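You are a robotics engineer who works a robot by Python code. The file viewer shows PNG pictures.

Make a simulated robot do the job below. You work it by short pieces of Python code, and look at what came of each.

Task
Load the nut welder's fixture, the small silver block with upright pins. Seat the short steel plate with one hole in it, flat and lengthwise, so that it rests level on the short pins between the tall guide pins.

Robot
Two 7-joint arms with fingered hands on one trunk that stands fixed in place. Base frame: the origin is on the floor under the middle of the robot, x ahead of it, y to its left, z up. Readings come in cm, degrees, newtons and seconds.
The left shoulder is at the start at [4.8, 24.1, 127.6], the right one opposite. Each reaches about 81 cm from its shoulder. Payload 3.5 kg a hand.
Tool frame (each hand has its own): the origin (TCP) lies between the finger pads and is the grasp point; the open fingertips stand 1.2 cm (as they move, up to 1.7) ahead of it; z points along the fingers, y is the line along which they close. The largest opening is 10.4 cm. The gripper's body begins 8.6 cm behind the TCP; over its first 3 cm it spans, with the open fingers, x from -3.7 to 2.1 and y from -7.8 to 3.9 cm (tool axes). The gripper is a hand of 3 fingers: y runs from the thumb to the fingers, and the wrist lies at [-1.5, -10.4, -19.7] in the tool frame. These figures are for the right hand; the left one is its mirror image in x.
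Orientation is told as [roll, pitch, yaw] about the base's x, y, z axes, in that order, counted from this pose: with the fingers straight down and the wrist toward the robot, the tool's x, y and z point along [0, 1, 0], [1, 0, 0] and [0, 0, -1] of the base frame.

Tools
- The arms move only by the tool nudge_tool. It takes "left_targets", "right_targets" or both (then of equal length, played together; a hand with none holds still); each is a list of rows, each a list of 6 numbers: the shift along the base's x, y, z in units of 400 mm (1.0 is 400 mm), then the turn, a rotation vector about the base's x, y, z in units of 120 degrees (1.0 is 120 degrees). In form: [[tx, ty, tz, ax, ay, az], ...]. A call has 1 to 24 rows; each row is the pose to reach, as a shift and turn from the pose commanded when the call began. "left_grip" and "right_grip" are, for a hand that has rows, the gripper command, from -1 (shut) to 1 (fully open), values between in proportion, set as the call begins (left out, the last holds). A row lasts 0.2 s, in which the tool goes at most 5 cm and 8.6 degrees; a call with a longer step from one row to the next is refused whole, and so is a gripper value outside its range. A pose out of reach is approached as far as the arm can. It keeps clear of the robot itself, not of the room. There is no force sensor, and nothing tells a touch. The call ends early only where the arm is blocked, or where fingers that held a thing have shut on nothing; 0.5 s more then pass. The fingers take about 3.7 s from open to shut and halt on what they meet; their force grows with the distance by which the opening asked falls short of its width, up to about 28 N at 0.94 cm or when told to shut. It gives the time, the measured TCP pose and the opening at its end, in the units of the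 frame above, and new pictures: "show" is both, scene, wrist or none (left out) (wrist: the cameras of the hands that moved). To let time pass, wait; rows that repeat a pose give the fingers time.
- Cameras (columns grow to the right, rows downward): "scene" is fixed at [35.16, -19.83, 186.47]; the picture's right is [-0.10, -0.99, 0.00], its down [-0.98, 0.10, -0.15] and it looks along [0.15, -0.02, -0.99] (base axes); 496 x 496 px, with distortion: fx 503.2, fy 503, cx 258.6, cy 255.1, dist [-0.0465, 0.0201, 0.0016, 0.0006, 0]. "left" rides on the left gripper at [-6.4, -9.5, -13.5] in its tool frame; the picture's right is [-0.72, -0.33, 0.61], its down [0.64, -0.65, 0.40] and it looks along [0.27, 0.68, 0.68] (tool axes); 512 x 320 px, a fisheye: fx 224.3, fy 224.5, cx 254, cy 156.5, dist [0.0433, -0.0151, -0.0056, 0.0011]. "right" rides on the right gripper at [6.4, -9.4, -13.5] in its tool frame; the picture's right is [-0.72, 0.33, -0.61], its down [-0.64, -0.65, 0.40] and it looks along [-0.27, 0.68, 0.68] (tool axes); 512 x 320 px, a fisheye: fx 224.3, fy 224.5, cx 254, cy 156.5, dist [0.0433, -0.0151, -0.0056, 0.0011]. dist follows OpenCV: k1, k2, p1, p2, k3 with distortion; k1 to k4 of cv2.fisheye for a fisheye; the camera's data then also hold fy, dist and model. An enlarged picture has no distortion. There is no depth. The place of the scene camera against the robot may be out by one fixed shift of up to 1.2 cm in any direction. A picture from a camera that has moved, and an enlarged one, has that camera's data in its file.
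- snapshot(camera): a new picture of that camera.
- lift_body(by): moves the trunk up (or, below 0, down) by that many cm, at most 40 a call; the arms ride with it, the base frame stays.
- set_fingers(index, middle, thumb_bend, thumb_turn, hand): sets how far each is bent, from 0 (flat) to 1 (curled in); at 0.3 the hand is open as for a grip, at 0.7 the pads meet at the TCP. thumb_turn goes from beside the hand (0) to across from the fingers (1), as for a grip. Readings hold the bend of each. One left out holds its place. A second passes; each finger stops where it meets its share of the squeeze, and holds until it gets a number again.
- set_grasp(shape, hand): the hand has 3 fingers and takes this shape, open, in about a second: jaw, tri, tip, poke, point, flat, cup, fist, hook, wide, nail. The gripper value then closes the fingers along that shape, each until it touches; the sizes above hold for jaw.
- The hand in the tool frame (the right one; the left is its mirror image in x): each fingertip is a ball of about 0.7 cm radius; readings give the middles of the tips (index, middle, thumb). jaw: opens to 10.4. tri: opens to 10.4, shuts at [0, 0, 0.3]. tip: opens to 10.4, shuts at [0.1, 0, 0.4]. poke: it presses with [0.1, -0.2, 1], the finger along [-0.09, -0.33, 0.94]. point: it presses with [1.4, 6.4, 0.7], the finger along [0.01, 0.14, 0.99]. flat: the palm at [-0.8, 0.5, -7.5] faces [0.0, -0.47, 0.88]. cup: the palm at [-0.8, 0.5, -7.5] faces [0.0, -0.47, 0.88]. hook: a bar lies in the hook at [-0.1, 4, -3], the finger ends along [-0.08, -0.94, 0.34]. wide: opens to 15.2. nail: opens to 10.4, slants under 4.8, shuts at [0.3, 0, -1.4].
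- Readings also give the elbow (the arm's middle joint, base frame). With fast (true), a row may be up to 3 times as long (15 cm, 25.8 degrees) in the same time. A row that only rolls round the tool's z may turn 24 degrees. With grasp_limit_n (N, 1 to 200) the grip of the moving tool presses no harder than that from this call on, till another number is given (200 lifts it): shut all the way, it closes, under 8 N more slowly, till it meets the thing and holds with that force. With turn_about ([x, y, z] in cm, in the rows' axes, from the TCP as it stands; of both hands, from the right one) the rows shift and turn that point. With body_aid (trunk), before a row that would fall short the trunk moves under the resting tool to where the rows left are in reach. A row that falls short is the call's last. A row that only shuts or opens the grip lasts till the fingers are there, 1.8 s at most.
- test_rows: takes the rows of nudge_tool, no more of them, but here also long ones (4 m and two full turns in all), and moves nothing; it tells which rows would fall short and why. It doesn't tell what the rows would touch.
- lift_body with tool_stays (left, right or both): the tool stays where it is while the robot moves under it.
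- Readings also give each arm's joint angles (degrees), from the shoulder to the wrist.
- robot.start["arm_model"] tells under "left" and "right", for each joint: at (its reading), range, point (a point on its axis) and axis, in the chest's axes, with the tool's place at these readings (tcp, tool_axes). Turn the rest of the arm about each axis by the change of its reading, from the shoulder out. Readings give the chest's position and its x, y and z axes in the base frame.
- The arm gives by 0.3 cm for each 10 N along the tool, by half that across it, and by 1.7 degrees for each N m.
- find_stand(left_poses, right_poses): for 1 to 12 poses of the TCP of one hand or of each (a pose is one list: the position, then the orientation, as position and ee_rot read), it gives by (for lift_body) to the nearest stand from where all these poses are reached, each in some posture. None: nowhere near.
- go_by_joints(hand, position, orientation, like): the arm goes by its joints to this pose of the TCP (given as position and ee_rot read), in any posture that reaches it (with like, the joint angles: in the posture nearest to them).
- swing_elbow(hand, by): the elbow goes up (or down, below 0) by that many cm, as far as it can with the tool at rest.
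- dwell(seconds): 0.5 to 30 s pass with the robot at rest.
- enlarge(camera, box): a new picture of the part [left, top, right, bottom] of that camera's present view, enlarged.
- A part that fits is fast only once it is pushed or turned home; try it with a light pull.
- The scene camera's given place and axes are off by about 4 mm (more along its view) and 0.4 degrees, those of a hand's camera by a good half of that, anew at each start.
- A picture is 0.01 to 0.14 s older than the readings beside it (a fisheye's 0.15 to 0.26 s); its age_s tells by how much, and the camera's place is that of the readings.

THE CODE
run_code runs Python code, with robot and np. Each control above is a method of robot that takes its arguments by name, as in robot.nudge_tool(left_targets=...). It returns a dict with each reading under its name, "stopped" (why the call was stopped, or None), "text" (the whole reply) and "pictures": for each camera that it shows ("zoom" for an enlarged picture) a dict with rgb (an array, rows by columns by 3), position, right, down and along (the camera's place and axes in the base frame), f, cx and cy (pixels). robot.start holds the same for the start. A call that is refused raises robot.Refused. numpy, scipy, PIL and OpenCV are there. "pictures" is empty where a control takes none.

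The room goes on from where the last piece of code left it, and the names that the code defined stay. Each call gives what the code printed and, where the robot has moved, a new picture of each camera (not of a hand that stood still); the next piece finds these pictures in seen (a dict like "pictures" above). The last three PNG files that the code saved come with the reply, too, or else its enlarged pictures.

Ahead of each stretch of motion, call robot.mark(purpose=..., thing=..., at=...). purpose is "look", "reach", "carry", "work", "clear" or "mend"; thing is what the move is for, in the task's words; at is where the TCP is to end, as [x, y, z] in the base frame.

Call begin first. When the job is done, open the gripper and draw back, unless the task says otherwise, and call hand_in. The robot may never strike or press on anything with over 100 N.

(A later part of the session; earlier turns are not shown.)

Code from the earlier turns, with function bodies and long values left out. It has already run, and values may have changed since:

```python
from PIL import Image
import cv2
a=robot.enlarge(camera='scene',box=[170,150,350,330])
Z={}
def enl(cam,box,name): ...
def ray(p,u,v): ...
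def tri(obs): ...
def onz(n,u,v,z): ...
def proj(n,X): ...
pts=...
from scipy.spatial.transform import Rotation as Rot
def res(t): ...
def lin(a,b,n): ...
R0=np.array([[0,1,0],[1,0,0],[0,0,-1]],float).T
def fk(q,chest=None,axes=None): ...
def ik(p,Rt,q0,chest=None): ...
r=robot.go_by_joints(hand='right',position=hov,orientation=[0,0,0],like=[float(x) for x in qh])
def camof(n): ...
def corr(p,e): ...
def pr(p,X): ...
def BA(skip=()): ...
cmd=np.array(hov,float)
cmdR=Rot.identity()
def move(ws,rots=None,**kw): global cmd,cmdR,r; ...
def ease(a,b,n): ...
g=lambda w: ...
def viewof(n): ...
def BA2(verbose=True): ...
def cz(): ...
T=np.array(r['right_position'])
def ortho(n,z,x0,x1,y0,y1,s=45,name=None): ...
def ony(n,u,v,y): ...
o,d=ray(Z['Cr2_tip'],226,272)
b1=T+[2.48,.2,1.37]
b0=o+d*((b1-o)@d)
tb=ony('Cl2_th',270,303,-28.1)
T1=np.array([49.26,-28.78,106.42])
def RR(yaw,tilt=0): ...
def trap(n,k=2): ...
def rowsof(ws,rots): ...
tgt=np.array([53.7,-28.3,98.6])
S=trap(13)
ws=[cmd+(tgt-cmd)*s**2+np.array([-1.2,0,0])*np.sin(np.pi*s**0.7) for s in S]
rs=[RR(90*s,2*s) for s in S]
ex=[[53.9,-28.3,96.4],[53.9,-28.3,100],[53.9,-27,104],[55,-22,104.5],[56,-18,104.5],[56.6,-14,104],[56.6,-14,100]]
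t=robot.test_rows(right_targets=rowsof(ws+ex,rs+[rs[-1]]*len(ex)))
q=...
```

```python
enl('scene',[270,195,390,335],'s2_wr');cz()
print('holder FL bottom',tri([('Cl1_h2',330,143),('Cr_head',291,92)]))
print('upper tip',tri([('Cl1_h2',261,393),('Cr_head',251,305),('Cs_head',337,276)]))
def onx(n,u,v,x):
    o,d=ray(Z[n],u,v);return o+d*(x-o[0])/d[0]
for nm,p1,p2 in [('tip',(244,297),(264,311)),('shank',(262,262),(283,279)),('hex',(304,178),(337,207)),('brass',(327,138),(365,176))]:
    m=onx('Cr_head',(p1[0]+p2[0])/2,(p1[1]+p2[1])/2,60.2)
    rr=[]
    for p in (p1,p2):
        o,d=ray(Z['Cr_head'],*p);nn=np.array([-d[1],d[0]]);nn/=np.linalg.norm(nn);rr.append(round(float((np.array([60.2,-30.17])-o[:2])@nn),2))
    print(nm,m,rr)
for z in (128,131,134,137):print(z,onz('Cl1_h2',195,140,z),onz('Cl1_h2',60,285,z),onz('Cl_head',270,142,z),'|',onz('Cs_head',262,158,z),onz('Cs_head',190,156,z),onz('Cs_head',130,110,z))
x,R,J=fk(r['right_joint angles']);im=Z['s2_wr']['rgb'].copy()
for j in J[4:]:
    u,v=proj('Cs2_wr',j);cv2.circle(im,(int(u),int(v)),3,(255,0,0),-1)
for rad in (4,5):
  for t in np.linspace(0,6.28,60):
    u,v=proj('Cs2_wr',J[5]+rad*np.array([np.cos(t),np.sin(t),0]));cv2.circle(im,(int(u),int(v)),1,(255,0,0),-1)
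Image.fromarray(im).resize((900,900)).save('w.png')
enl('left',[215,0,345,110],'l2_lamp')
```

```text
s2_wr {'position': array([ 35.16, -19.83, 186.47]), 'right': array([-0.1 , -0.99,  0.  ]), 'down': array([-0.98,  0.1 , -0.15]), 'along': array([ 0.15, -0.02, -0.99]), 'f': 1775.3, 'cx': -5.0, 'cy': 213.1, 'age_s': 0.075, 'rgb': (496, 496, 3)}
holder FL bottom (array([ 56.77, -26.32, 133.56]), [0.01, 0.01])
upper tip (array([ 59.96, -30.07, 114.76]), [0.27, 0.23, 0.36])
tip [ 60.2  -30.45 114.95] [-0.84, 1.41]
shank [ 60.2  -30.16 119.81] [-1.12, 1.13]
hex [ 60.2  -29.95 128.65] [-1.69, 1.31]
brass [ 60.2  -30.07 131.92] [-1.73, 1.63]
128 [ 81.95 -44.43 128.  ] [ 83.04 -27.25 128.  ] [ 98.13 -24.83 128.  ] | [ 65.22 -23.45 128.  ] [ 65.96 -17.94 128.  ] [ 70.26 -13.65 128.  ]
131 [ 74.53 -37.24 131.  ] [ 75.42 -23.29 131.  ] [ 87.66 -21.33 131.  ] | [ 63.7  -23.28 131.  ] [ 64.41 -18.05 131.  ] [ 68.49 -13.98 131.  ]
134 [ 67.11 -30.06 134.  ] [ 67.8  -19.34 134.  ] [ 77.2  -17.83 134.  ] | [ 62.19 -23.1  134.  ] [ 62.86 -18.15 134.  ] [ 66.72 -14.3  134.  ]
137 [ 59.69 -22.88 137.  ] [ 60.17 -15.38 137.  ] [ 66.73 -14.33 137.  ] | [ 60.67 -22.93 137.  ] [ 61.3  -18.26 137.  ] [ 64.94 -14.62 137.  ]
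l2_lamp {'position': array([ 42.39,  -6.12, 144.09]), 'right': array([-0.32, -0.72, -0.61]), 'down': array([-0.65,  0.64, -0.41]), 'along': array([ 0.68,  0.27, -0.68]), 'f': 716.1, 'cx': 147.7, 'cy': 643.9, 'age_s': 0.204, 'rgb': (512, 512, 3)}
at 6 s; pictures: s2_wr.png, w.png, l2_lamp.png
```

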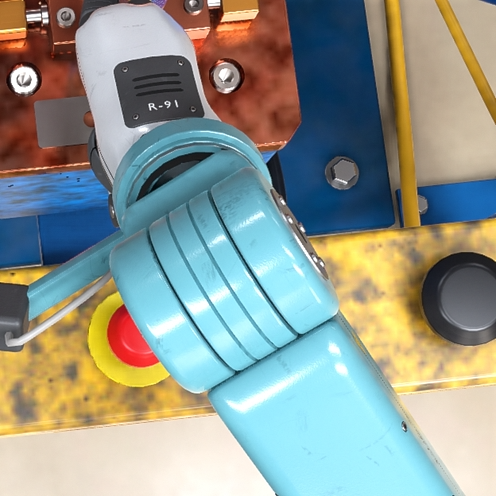

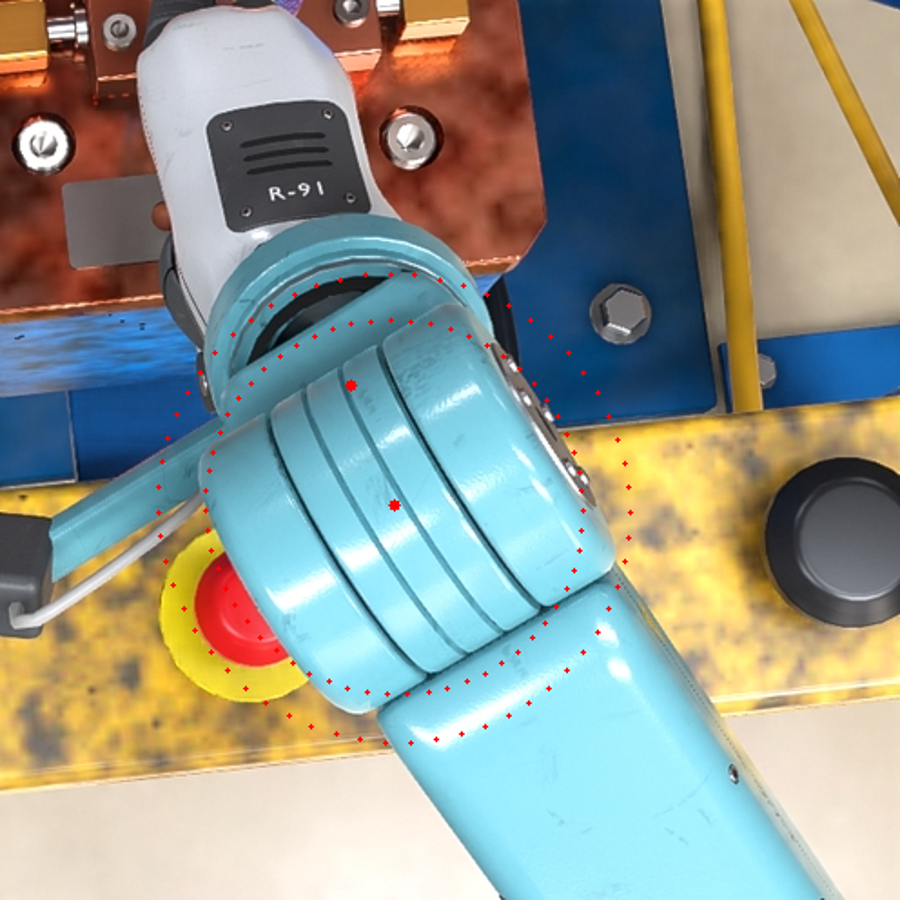

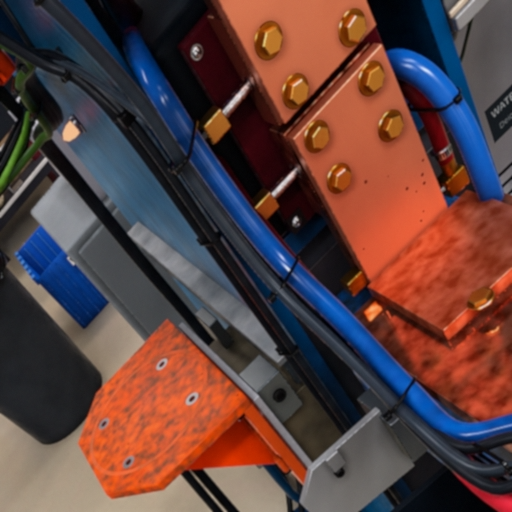

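```python
robot.mark(purpose='reach',thing='short steel plate with one hole',at=[float(x) for x in tgt])
move(ws,rs,right_grip=g(7.3))
enl('right',[190,130,310,290],'r3_pl')
enl('left',[435,110,495,170],'l3_pl')
enl('scene',[250,170,350,270],'s3_pl')
```

```text
stopped None t 9.3 cmd [ 53.7 -28.3  98.6]
position [53.67, -28.16, 98.68]
ee_rot [-1.9, -0.3, 90.0]
width 7.18
bend [0.42, 0.93, 0.42, 1.0]
fingertips [[0.09, 4.37, 0.46], [-0.91, -0.4, -4.72], [-0.02, -4.54, 0.36]]
joint angles [58.0, 34.8, -32.0, 62.0, 83.8, -94.1, -78.4]
r3_pl {'position': array([ 46.85, -37.78, 112.  ]), 'right': array([0.7 , 0.32, 0.64]), 'down': array([ 0.65, -0.65, -0.39]), 'along': array([ 0.29,  0.69, -0.67]), 'f': 634.9, 'cx': 269.4, 'cy': 76.8, 'age_s': 0.185, 'rgb': (512, 512, 3)}
l3_pl {'position': array([ 42.44,  -6.13, 144.06]), 'right': array([-0.32, -0.72, -0.61]), 'down': array([-0.65,  0.64, -0.4 ]), 'along': array([ 0.68,  0.27, -0.68]), 'f': 657.9, 'cx': -666.6, 'cy': 337.4, 'age_s': 0.201, 'rgb': (512, 512, 3)}
s3_pl {'position': array([ 35.16, -19.83, 186.47]), 'right': array([-0.1 , -0.99,  0.  ]), 'down': array([-0.98,  0.1 , -0.15]), 'along': array([ 0.15, -0.02, -0.99]), 'f': 2486.2, 'cx': 42.7, 'cy': 422.1, 'age_s': 0.106, 'rgb': (496, 496, 3)}
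at 9 s; pictures: scene, right, r3_pl.png, l3_pl.png, s3_pl.png
```

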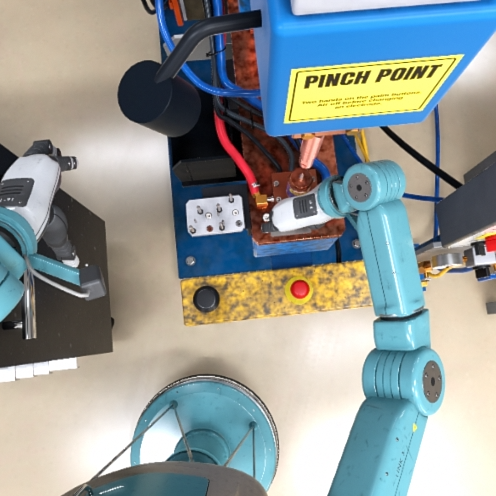

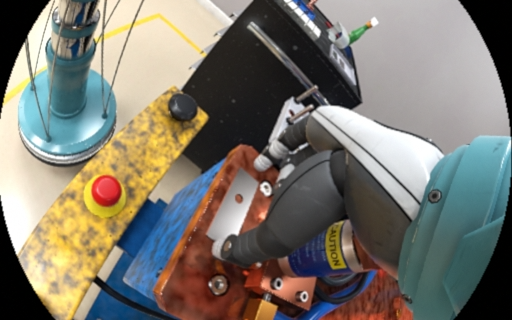

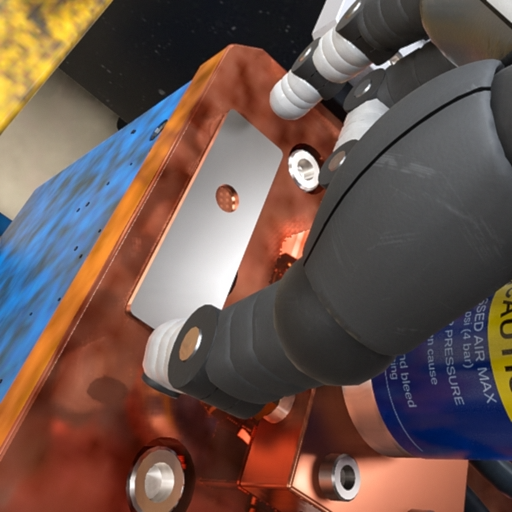

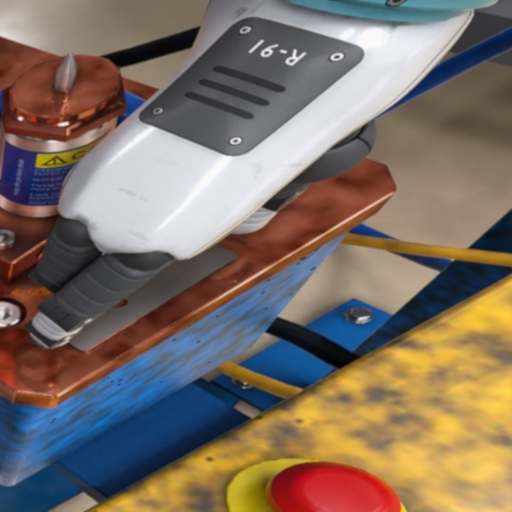

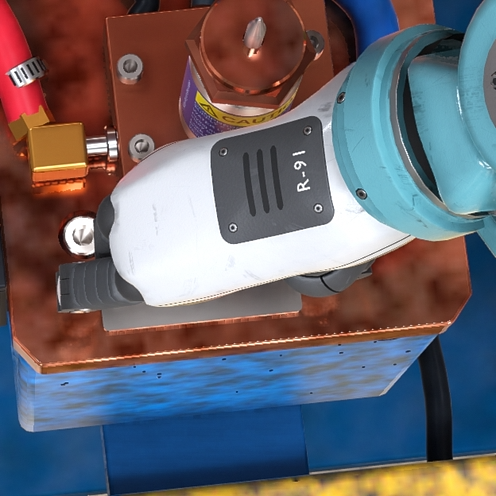

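```python
enl('right',[198,160,278,250],'r3_pl2')
enl('right',[200,228,250,278],'r3_th')
enl('right',[245,135,295,185],'r3_ix')
```

```text
r3_pl2 {'position': array([ 46.85, -37.78, 112.  ]), 'right': array([0.7 , 0.32, 0.64]), 'down': array([ 0.65, -0.65, -0.39]), 'along': array([ 0.29,  0.69, -0.67]), 'f': 1184.4, 'cx': 347.7, 'cy': -18.9, 'age_s': 0.185, 'rgb': (512, 512, 3)}
r3_th {'position': array([ 46.85, -37.78, 112.  ]), 'right': array([0.7 , 0.32, 0.64]), 'down': array([ 0.65, -0.65, -0.39]), 'along': array([ 0.29,  0.69, -0.67]), 'f': 1851.6, 'cx': 522.3, 'cy': -608.3, 'age_s': 0.185, 'rgb': (512, 512, 3)}
r3_ix {'position': array([ 46.85, -37.78, 112.  ]), 'right': array([0.7 , 0.32, 0.64]), 'down': array([ 0.65, -0.65, -0.39]), 'along': array([ 0.29,  0.69, -0.67]), 'f': 1910.0, 'cx': 116.8, 'cy': 225.7, 'age_s': 0.185, 'rgb': (512, 512, 3)}
at 9 s; pictures: r3_pl2.png, r3_th.png, r3_ix.png
```

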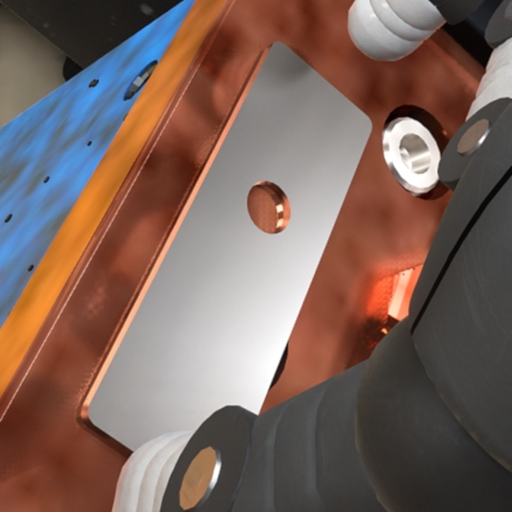

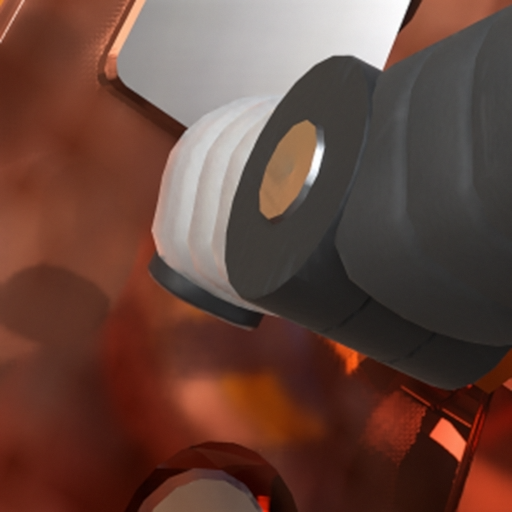

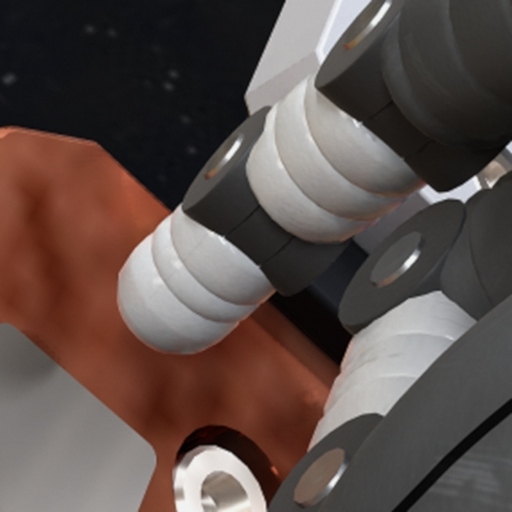

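```python
add={'hole':('r3_pl2',269,207.5),'pl_farleft':('r3_pl2',375,120),'pl_nearleft':('r3_pl2',275,38),'pl_nearright':('r3_pl2',85,420),'boltL':('r3_pl2',412,155)}
for k,o in add.items(): pts[k].append(o)
pts['boltR'].append(('r3_pl',157,482))
E,V,X=BA2();cz()
def toolfr(r):
    return np.array(r['right_position']),Rot.from_euler('xyz',r['right_ee_rot'],degrees=True).as_matrix()@R0
T,RT=toolfr(r)
def ontx(n,u,v,tx):
    o,d=ray(Z[n],u,v);o=RT.T@(o-T);d=RT.T@d;return o+d*(tx-o[0])/d[0]
print('idx ball',ontx('Cr3_ix',183,290,0.09),'DIP',ontx('Cr3_ix',224,156,0.9),'PIP',ontx('Cr3_ix',368,20,1.1))
print('th IP',ontx('Cr3_th',288,170,0.9),'nail',ontx('Cr3_th',150,268,0.4),ontx('Cr3_th',260,322,-0.4))
for t in r['right_fingertips']:print(T+RT@t,proj('Cr3_ix',T+RT@t),proj('Cr3_th',T+RT@t))
zt=X['hole'][2]
p=onz('Cr3_pl2',165,256,zt);print(p,[ (h,proj('Cr3_pl2',p-[0,0,h])) for h in (0.1,.15,.2,.25,.3,.4)])
Image.fromarray(Z['r3_pl2']['rgb'][170:290,140:300]).resize((960,720),Image.BICUBIC).save('c1.png')
Image.fromarray(Z['r3_th']['rgb'][0:150,60:210]).resize((750,750),Image.BICUBIC).save('c2.png')
```

```text
rms 0.5837167681918671
[[ 0.09 -0.27 -0.58  0.53  0.28  0.1 ]
 [ 0.07  0.02  0.05 -0.05 -0.01 -0.06]
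 [-0.1  -0.04 -0.24  0.1  -0.06  0.2 ]]
{'r': array([ 0.01, -0.01,  0.01,  0.08,  0.01, -0.02]), 'r1': array([-0.04, -0.11, -0.  ,  0.11, -0.05, -0.04]), 'r2': array([ 0.08,  0.03, -0.08, -0.01, -0.  ,  0.05]), 'r3': array([-0.05,  0.03,  0.03, -0.12,  0.  ,  0.13])}
hole [ 53.93 -27.39  96.73] [0.09 0.08 0.21]
pl_farleft [ 55.15 -24.47  96.73] [0.09 0.09 0.21]
pl_nearleft [ 52.64 -24.49  96.72] [0.09 0.09 0.21]
pl_nearright [ 52.71 -31.91  96.72] [0.09 0.09 0.21]
pl_farright [ 55.16 -31.91  96.73] [0.1  0.09 0.21]
boltL [ 56.42 -24.1   96.33] [0.1  0.09 0.22]
boltR [ 55.53 -34.7   96.34] [0.1  0.09 0.24]
T1 [ 54.84 -10.64 102.28] [0.1  0.1  0.22]
T2 [ 58.2  -12.23 102.26] [0.1  0.1  0.22]
T3 [ 58.2  -15.68 102.27] [0.1  0.09 0.22]
T4 [ 54.82 -15.82 102.28] [0.09 0.09 0.22]
T5 [ 59.74 -17.97 102.28] [0.1  0.09 0.22]
S1 [ 56.45 -11.23 100.32] [0.1  0.1  0.22]
S2 [ 57.26 -15.39 100.32] [0.1  0.1  0.22]
S3 [ 55.76 -16.14 100.32] [0.1  0.09 0.22]
red [ 54.97 -13.6   98.47] [0.1  0.1  0.23]
w1 [ 57.4  -13.58  98.48] [0.1  0.1  0.24]
w2 [ 57.43 -18.49  98.51] [0.1  0.09 0.23]
g [ 55.36 -18.88  98.52] [0.1  0.09 0.22]
idx ball [0.09 3.97 0.04] DIP [ 0.9   4.5  -1.28] PIP [ 1.1   4.87 -3.47]
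th IP [ 0.9  -5.1  -1.92] nail [ 0.4  -5.3   0.69] [-0.4  -5.35  0.17]
[ 53.6  -23.79  98.24] [169.77 279.76] [ 573.65 -555.89]
[ 54.42 -28.58 103.43] [504.62 523.1 ] [ 898.26 -320.  ]
[ 53.7 -32.7  98.3] [-160.2  1058.16] [253.77 198.71]
[ 52.68 -29.26  96.73] [(0.1, array([161.4, 257.6])), (0.15, array([159.65, 258.37])), (0.2, array([157.91, 259.13])), (0.25, array([156.18, 259.89])), (0.3, array([154.45, 260.65])), (0.4, array([151.01, 262.16]))]
at 9 s; pictures: c1.png, c2.png
```

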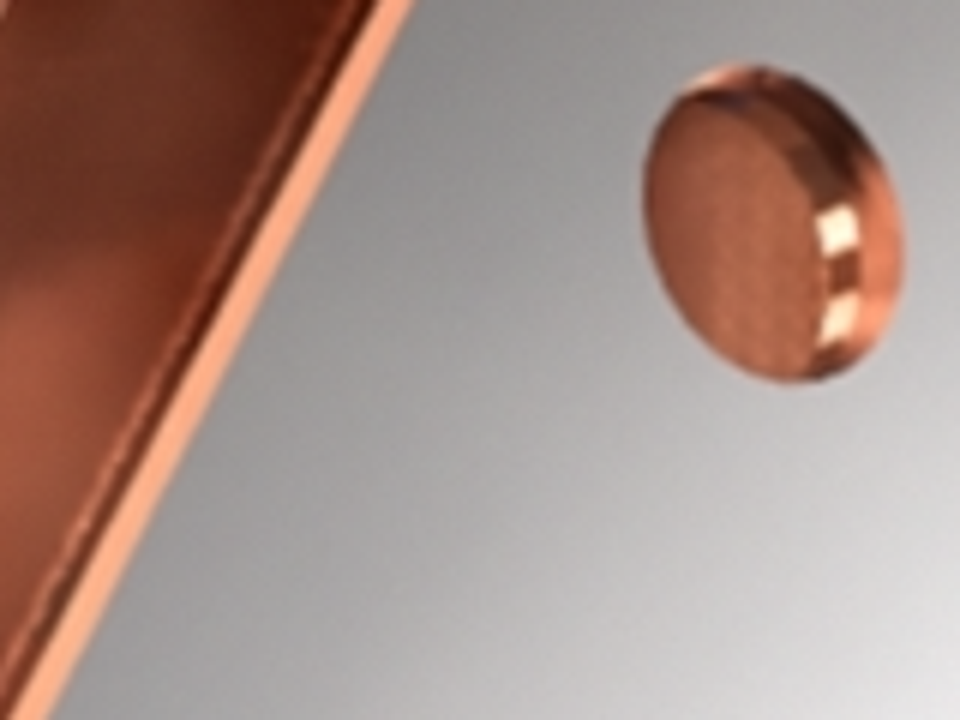

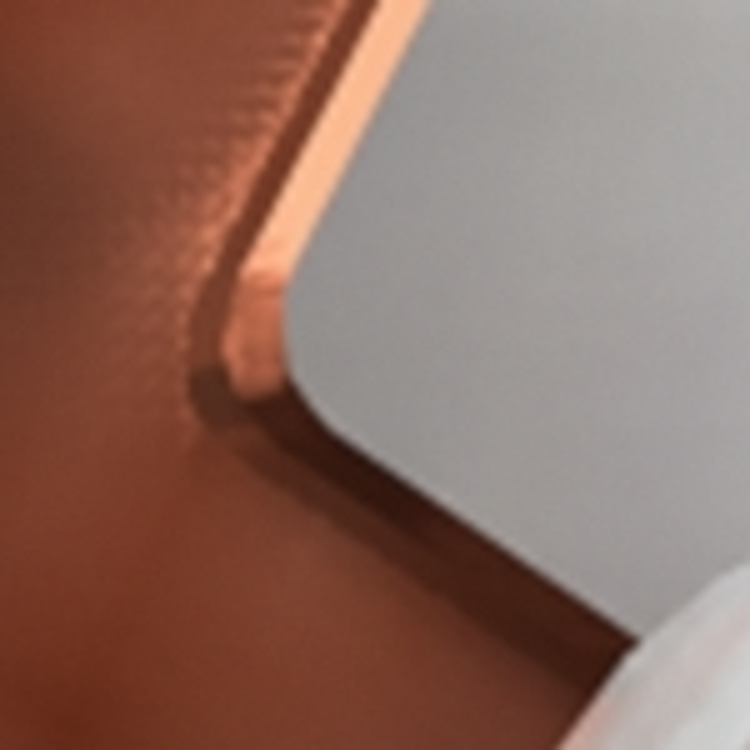

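```python
tgt=[53.9,-28.2,97.45]
robot.mark(purpose='reach',thing='short steel plate with one hole',at=tgt)
move(ease(cmd,tgt,4))
enl('right',[200,130,310,280],'r4_pl')
```

```text
stopped None t 10.4 cmd [ 53.9  -28.2   97.45]
position [53.9, -28.19, 97.56]
ee_rot [-2.2, -0.2, 89.9]
width 7.18
bend [0.42, 0.93, 0.42, 1.0]
fingertips [[0.09, 4.37, 0.46], [-0.91, -0.4, -4.72], [-0.02, -4.54, 0.36]]
joint angles [57.6, 34.1, -32.3, 60.5, 83.2, -93.1, -79.6]
r4_pl {'position': array([ 47.  , -37.75, 110.93]), 'right': array([0.7 , 0.32, 0.64]), 'down': array([ 0.65, -0.65, -0.38]), 'along': array([ 0.29,  0.68, -0.67]), 'f': 693.1, 'cx': 252.1, 'cy': 83.5, 'age_s': 0.184, 'rgb': (512, 512, 3)}
at 10 s; pictures: scene, right, r4_pl.png
```

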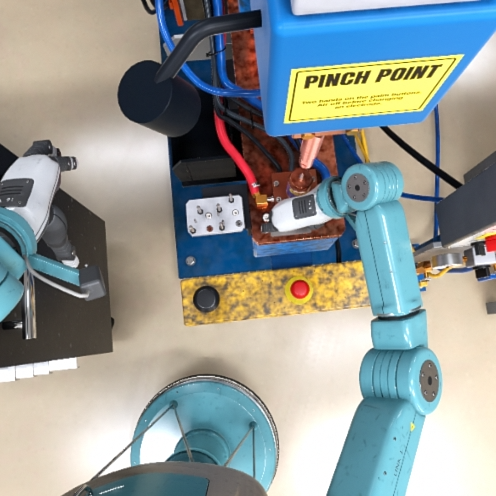

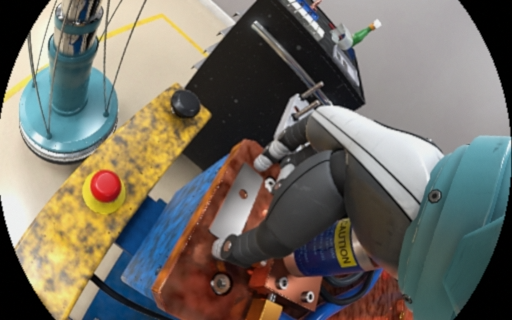

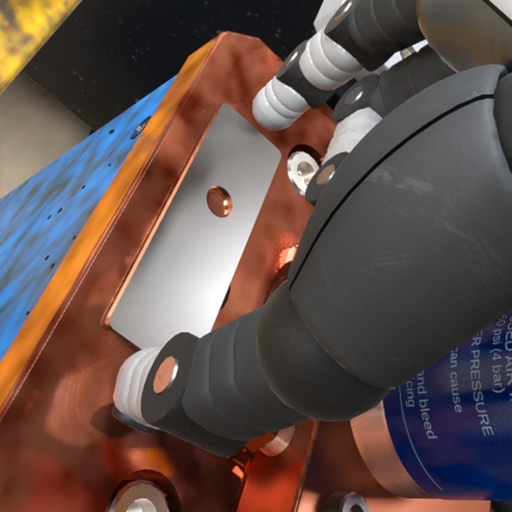

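```python
enl('right',[190,222,246,278],'r4_th')
enl('right',[235,135,285,185],'r4_ix')
enl('left',[428,130,464,166],'l4_ix')
cz();T,RT=toolfr(r)
for t in r['right_fingertips']:print(T+RT@t)
for n,i in (('Cr4_th',2),('Cr4_ix',0),('Cl4_ix',0)):
    b=T+RT@r['right_fingertips'][i]
    print(n,[proj(n,b-[0,0,h]) for h in (0,.7,1.4,1.8,2.2)])
print([onz('Cr4_pl',u,v,96.73) for u,v in [(220,201.5),(225,102),(283,150),(108,326)]])
```

```text
r4_th {'position': array([ 47.  , -37.75, 110.93]), 'right': array([0.7 , 0.32, 0.64]), 'down': array([ 0.65, -0.65, -0.38]), 'along': array([ 0.29,  0.68, -0.67]), 'f': 1646.6, 'cx': 550.8, 'cy': -492.6, 'age_s': 0.184, 'rgb': (512, 512, 3)}
r4_ix {'position': array([ 47.  , -37.75, 110.93]), 'right': array([0.7 , 0.32, 0.64]), 'down': array([ 0.65, -0.65, -0.38]), 'along': array([ 0.29,  0.68, -0.67]), 'f': 1910.0, 'cx': 204.1, 'cy': 225.7, 'age_s': 0.184, 'rgb': (512, 512, 3)}
l4_ix {'position': array([ 42.41,  -6.14, 144.08]), 'right': array([-0.32, -0.72, -0.61]), 'down': array([-0.65,  0.64, -0.41]), 'along': array([ 0.68,  0.27, -0.68]), 'f': 1437.8, 'cx': -1370.6, 'cy': 332.5, 'age_s': 0.201, 'rgb': (512, 512, 3)}
[ 53.84 -23.82  97.11]
[ 54.63 -28.61 102.31]
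[ 53.93 -32.73  97.19]
Cr4_th [array([306.12, 234.  ]), array([265.63, 240.8 ]), array([227.53, 247.19]), array([206.76, 250.68]), array([186.66, 254.05])]
Cr4_ix [array([254.27, 290.49]), array([213.45, 313.04]), array([174.36, 334.64]), array([152.76, 346.57]), array([131.68, 358.22])]
Cl4_ix [array([190.18, 342.52]), array([186.7 , 353.94]), array([183.31, 365.06]), array([181.41, 371.28]), array([179.55, 377.41])]
[array([ 53.81, -27.42,  96.73]), array([ 52.6 , -24.57,  96.73]), array([ 55.03, -24.43,  96.73]), array([ 52.59, -31.95,  96.73])]
at 10 s; pictures: r4_th.png, r4_ix.png, l4_ix.png
```

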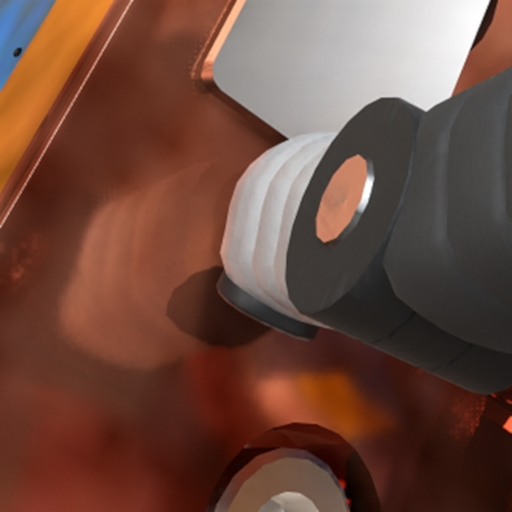

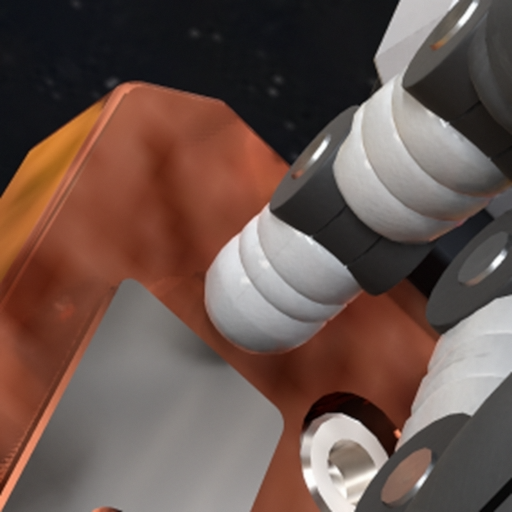

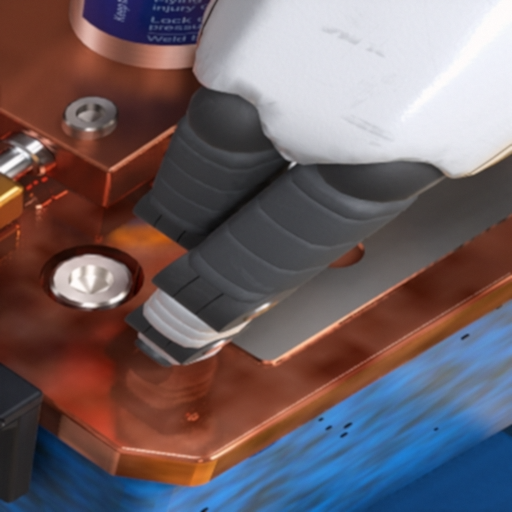

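```python
rim=[(380,99),(352,113),(325,150),(303,195),(290,235),(286,275),(293,303)]
P3=[T+RT@ontx('Cr4_th',u,v,0.88) for u,v in rim];print(np.array(P3))
im=cv2.resize(Z['r4_th']['rgb'][80:420,0:420],None,fx=2.5,fy=2.5,interpolation=cv2.INTER_CUBIC)
im=np.clip((im.astype(float)-40)*1.9,0,255).astype(np.uint8)
for zs,col in ((96.5,(0,255,0)),(96.25,(0,0,255)),(96.0,(0,0,0))):
    for p in P3:
        m=p.copy();m[2]=2*zs-p[2];u,v=proj('Cr4_th',m);cv2.circle(im,(int(u*2.5),int((v-80)*2.5)),3,col,-1)
Image.fromarray(im).save('c1.png')
im=cv2.resize(Z['l4_ix']['rgb'][270:450,100:280],None,fx=5,fy=5,interpolation=cv2.INTER_CUBIC)
Image.fromarray(np.clip((im.astype(float)-30)*1.7,0,255).astype(np.uint8)).save('c2.png')
```

```text
[[ 52.94 -32.32  99.33]
 [ 52.96 -32.38  98.95]
 [ 52.96 -32.68  98.76]
 [ 52.97 -33.07  98.73]
 [ 52.96 -33.42  98.82]
 [ 52.95 -33.77  99.06]
 [ 52.94 -34.01  99.38]]
at 10 s; pictures: c1.png, c2.png
```

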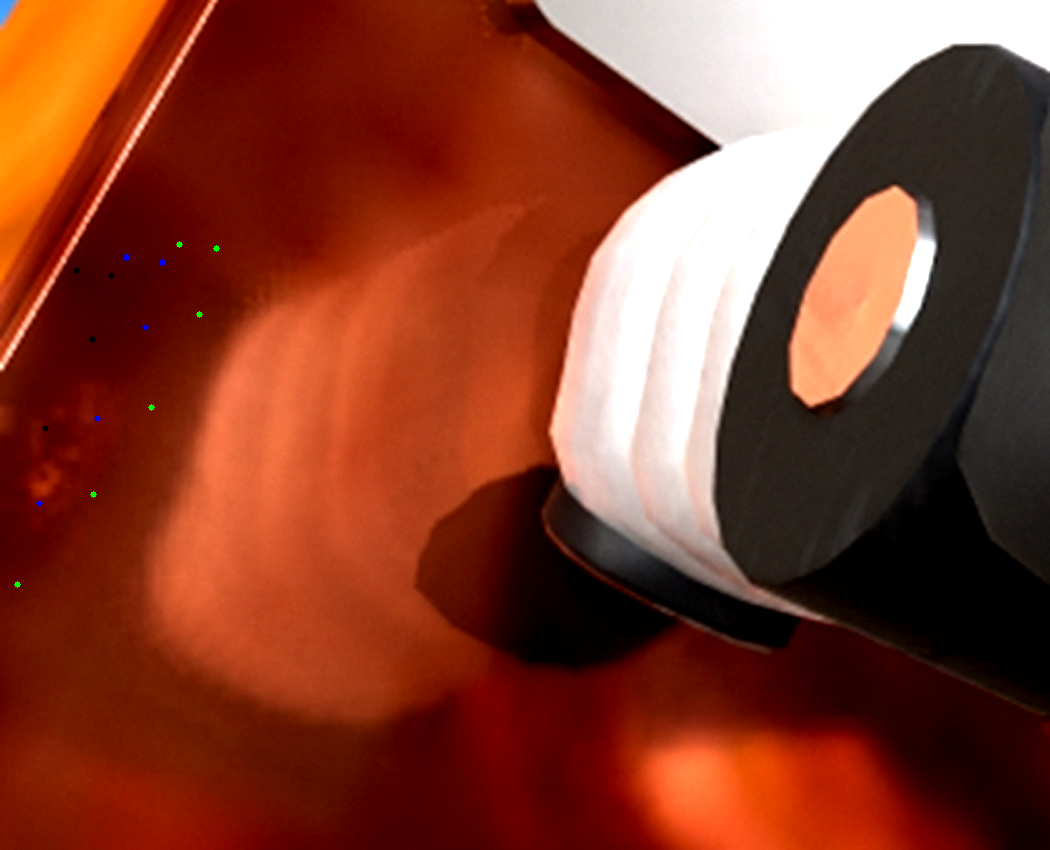

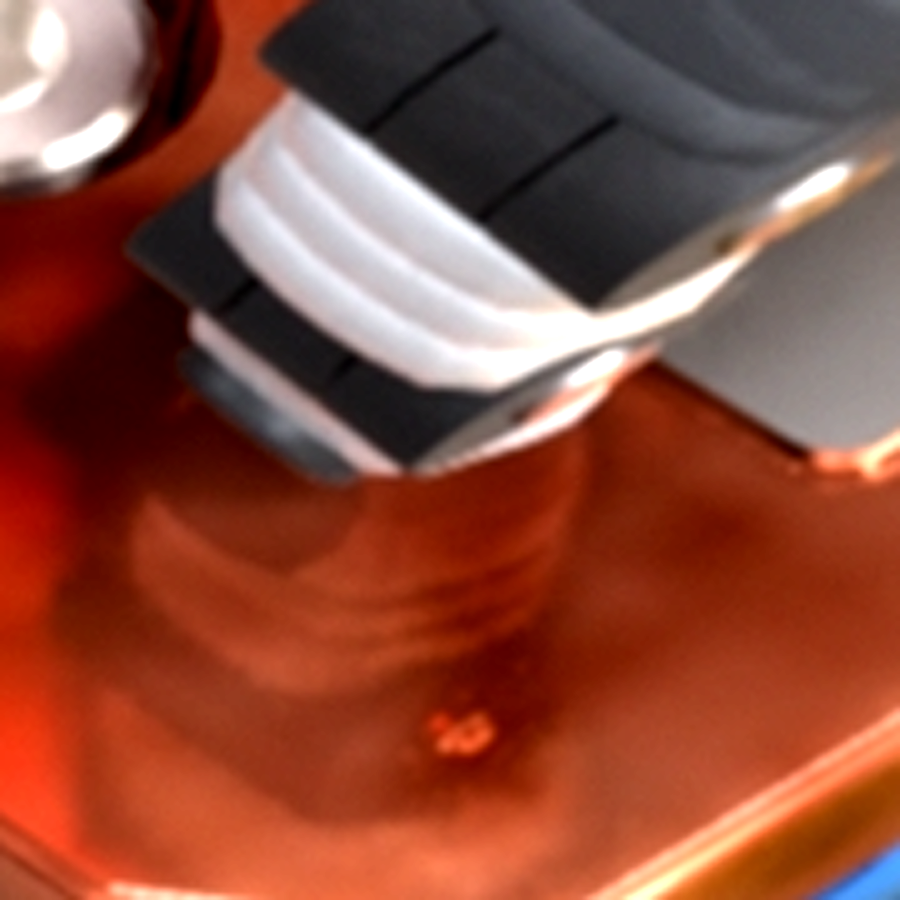

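```python
robot.mark(purpose='reach',thing='short steel plate with one hole',at=[float(x) for x in cmd])
move([cmd],right_grip=g(5.6),grasp_limit_n=5)
enl('right',[200,130,310,280],'r5_pl')
enl('right',[190,222,246,278],'r5_th')
enl('left',[428,130,464,166],'l5_ix')
```

```text
stopped None t 11.2 cmd [ 53.9  -28.2   97.45]
position [53.85, -28.08, 97.59]
ee_rot [-1.9, -0.3, 89.9]
width 5.89
bend [0.53, 0.93, 0.38, 1.0]
fingertips [[0.02, 3.47, -0.62], [-0.91, -0.4, -4.72], [-0.03, -3.61, -0.63]]
joint angles [57.5, 34.1, -32.3, 60.4, 83.3, -93.1, -79.7]
r5_pl {'position': array([ 47.03, -37.83, 110.85]), 'right': array([0.7 , 0.32, 0.64]), 'down': array([ 0.65, -0.65, -0.38]), 'along': array([ 0.29,  0.69, -0.67]), 'f': 693.1, 'cx': 252.1, 'cy': 83.5, 'age_s': 0.2, 'rgb': (512, 512, 3)}
r5_th {'position': array([ 47.03, -37.83, 110.85]), 'right': array([0.7 , 0.32, 0.64]), 'down': array([ 0.65, -0.65, -0.38]), 'along': array([ 0.29,  0.69, -0.67]), 'f': 1646.6, 'cx': 550.8, 'cy': -492.6, 'age_s': 0.2, 'rgb': (512, 512, 3)}
l5_ix {'position': array([ 42.43,  -6.15, 144.08]), 'right': array([-0.32, -0.72, -0.61]), 'down': array([-0.65,  0.64, -0.41]), 'along': array([ 0.68,  0.27, -0.68]), 'f': 1437.8, 'cx': -1370.6, 'cy': 332.5, 'age_s': 0.217, 'rgb': (512, 512, 3)}
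at 11 s; pictures: scene, right, r5_pl.png, r5_th.png, l5_ix.png
```

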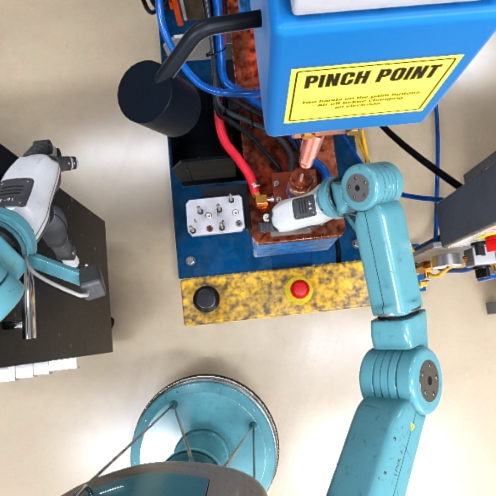

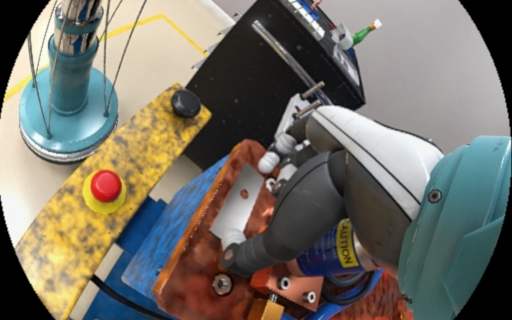

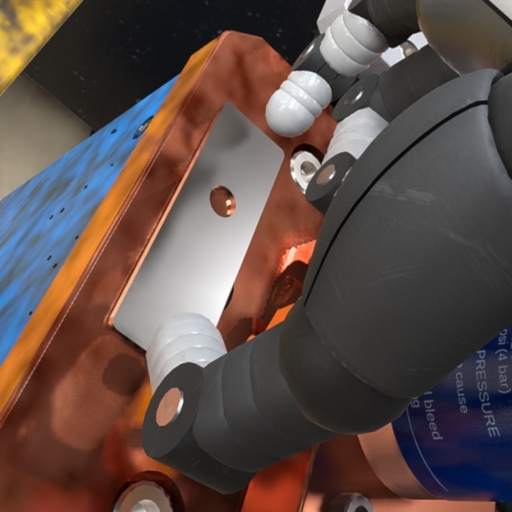

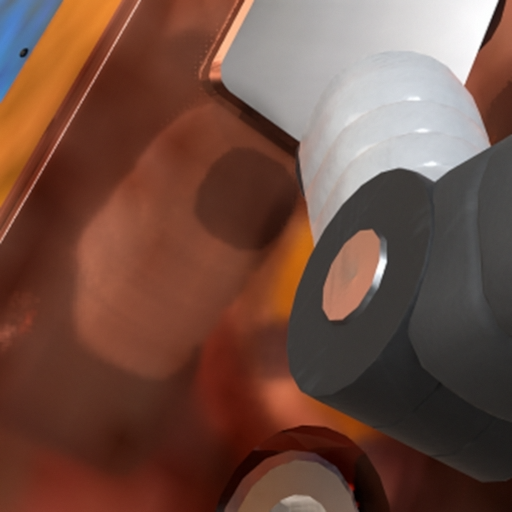

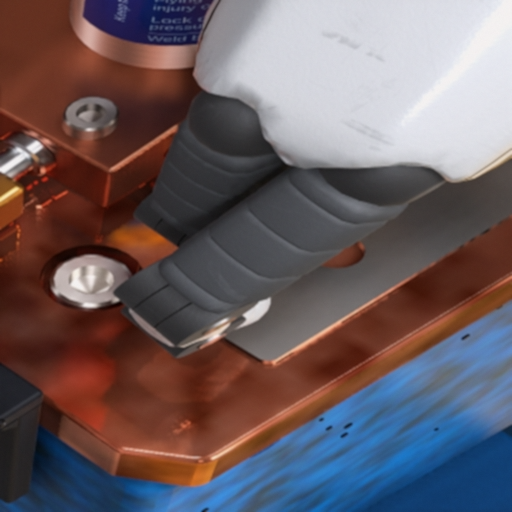

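```python
s=robot.snapshot(camera='right')
enl('right',[235,135,285,185],'r5_ix')
cz();T,RT=toolfr(r)
def mirr(n,p,q,zs):
    o1,d1=ray(Z[n],*p);o2,d2=ray(Z[n],*q);o2=o2.copy();o2[2]=2*zs-o2[2];d2=d2*[1,1,-1]
    A=np.zeros((3,3));b=np.zeros(3)
    for o,d in((o1,d1),(o2,d2)):M=np.eye(3)-np.outer(d,d);A+=M;b+=M@o
    x=np.linalg.solve(A,b);return x,round(x[2]-zs,2),round(np.linalg.norm(M@(x-o)),2)
for zs in (96.2,96.5):
    print(zs,mirr('Cr4_th',(220,277),(170,290),zs),mirr('Cr5_th',(298,152),(200,175),zs))
print('th IP',ontx('Cr5_th',351,275,0.9),'idx DIP',ontx('Cr5_pl',301,56,0.85))
for t in r['right_fingertips']:print(T+RT@t)
im=cv2.resize(Z['r5_th']['rgb'][20:420,40:500],None,fx=2.2,fy=2.2,interpolation=cv2.INTER_CUBIC)
Image.fromarray(np.clip((im.astype(float)-30)*1.7,0,255).astype(np.uint8)).save('c1.png')
im=cv2.resize(Z['r5_ix']['rgb'][150:480,60:420],None,fx=2.6,fy=2.6,interpolation=cv2.INTER_CUBIC)
Image.fromarray(np.clip((im.astype(float)-50)*1.7,0,255).astype(np.uint8)).save('c2.png')
```

```text
r5_ix {'position': array([ 47.03, -37.83, 110.85]), 'right': array([0.7 , 0.32, 0.64]), 'down': array([ 0.65, -0.65, -0.38]), 'along': array([ 0.29,  0.69, -0.67]), 'f': 1910.0, 'cx': 204.1, 'cy': 225.7, 'age_s': 0.2, 'rgb': (512, 512, 3)}
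96.2 (array([ 53.59, -33.3 ,  96.66]), np.float64(0.46), np.float64(0.02)) (array([ 53.51, -32.23,  97.11]), np.float64(0.91), np.float64(0.0))
96.5 (array([ 53.45, -33.39,  96.96]), np.float64(0.46), np.float64(0.02)) (array([ 53.38, -32.35,  97.39]), np.float64(0.89), np.float64(0.0))
th IP [ 0.9  -5.89 -2.59] idx DIP [ 0.85  4.24 -1.7 ]
[ 53.82 -24.61  98.23]
[ 54.6  -28.51 102.34]
[ 53.85 -31.69  98.2 ]
at 11 s; pictures: r5_ix.png, c1.png, c2.png
```

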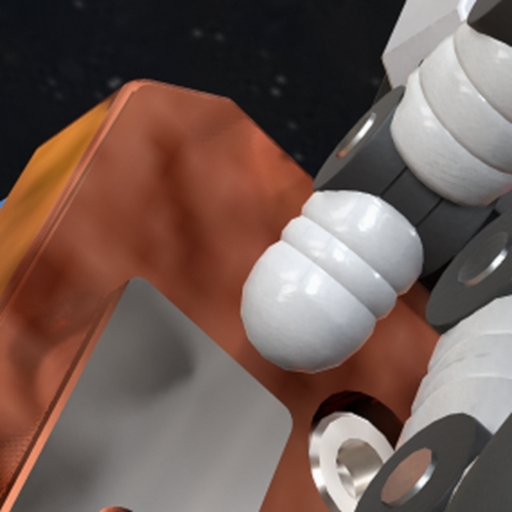

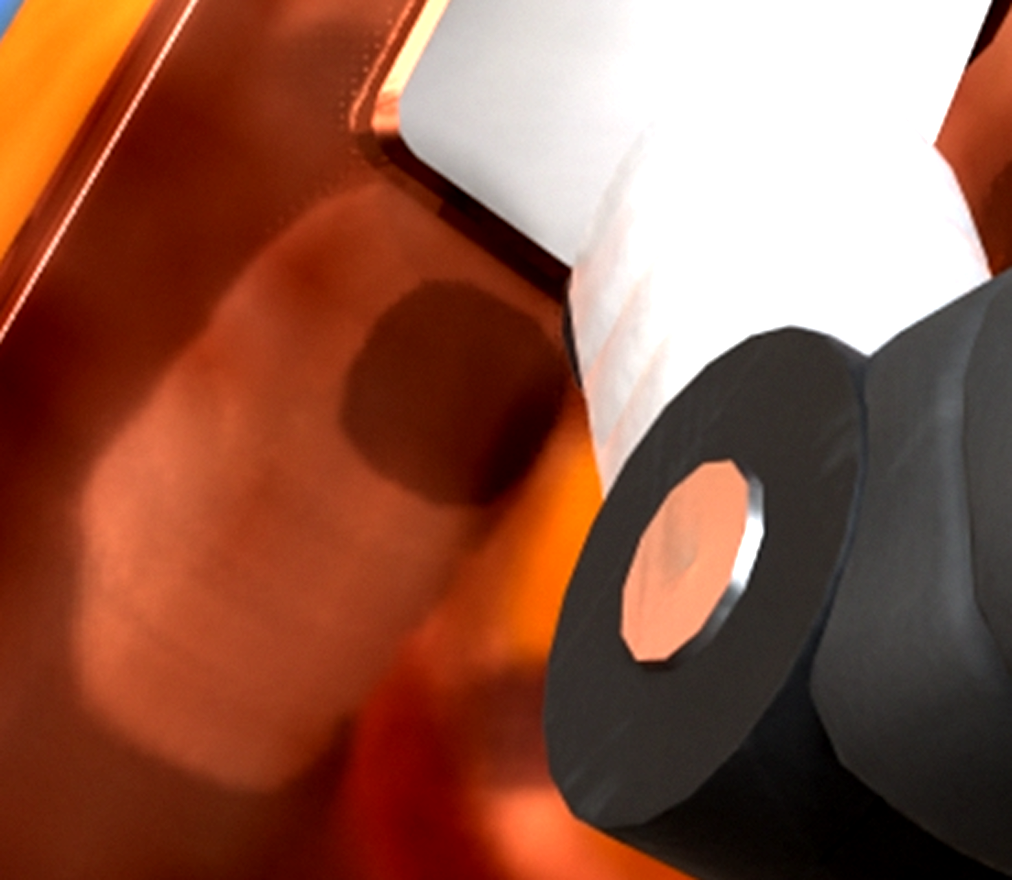

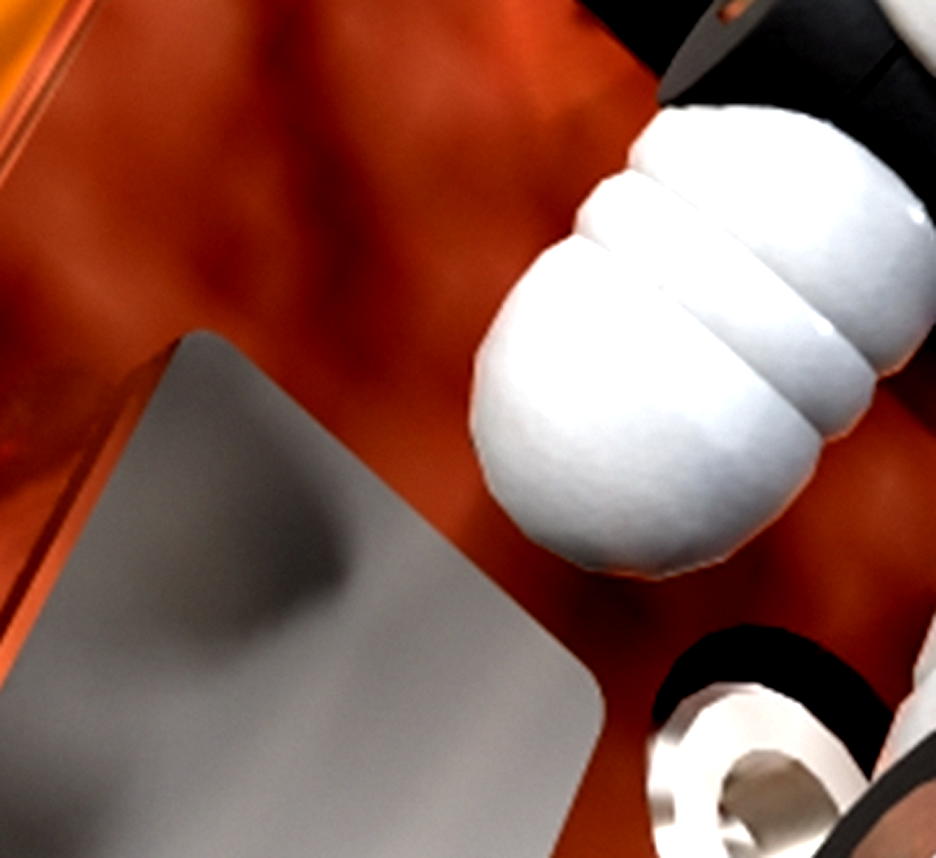

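```python
tgt=[53.92,-28.22,96.55]
robot.mark(purpose='reach',thing='short steel plate with one hole',at=tgt)
move(ease(cmd,tgt,5),right_grip=g(5.95))
enl('right',[190,222,246,278],'r6_th')
enl('right',[235,135,285,185],'r6_ix')
enl('right',[200,130,310,280],'r6_pl')
```

```text
stopped None t 12.6 cmd [ 53.92 -28.22  96.55]
position [53.95, -28.18, 97.02]
ee_rot [-2.2, -0.2, 89.9]
width 5.89
bend [0.51, 0.93, 0.38, 1.0]
fingertips [[-0.08, 3.56, -0.68], [-0.91, -0.4, -4.72], [-0.04, -3.76, -0.71]]
joint angles [57.3, 33.8, -32.4, 59.5, 82.9, -92.5, -80.5]
r6_th {'position': array([ 46.98, -37.71, 110.12]), 'right': array([0.7 , 0.32, 0.64]), 'down': array([ 0.65, -0.65, -0.38]), 'along': array([ 0.3 ,  0.69, -0.66]), 'f': 1646.6, 'cx': 550.8, 'cy': -492.6, 'age_s': 0.199, 'rgb': (512, 512, 3)}
r6_ix {'position': array([ 46.98, -37.71, 110.12]), 'right': array([0.7 , 0.32, 0.64]), 'down': array([ 0.65, -0.65, -0.38]), 'along': array([ 0.3 ,  0.69, -0.66]), 'f': 1910.0, 'cx': 204.1, 'cy': 225.7, 'age_s': 0.199, 'rgb': (512, 512, 3)}
r6_pl {'position': array([ 46.98, -37.71, 110.12]), 'right': array([0.7 , 0.32, 0.64]), 'down': array([ 0.65, -0.65, -0.38]), 'along': array([ 0.3 ,  0.69, -0.66]), 'f': 693.1, 'cx': 252.1, 'cy': 83.5, 'age_s': 0.199, 'rgb': (512, 512, 3)}
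at 13 s; pictures: scene, right, r6_th.png, r6_ix.png, r6_pl.png
```

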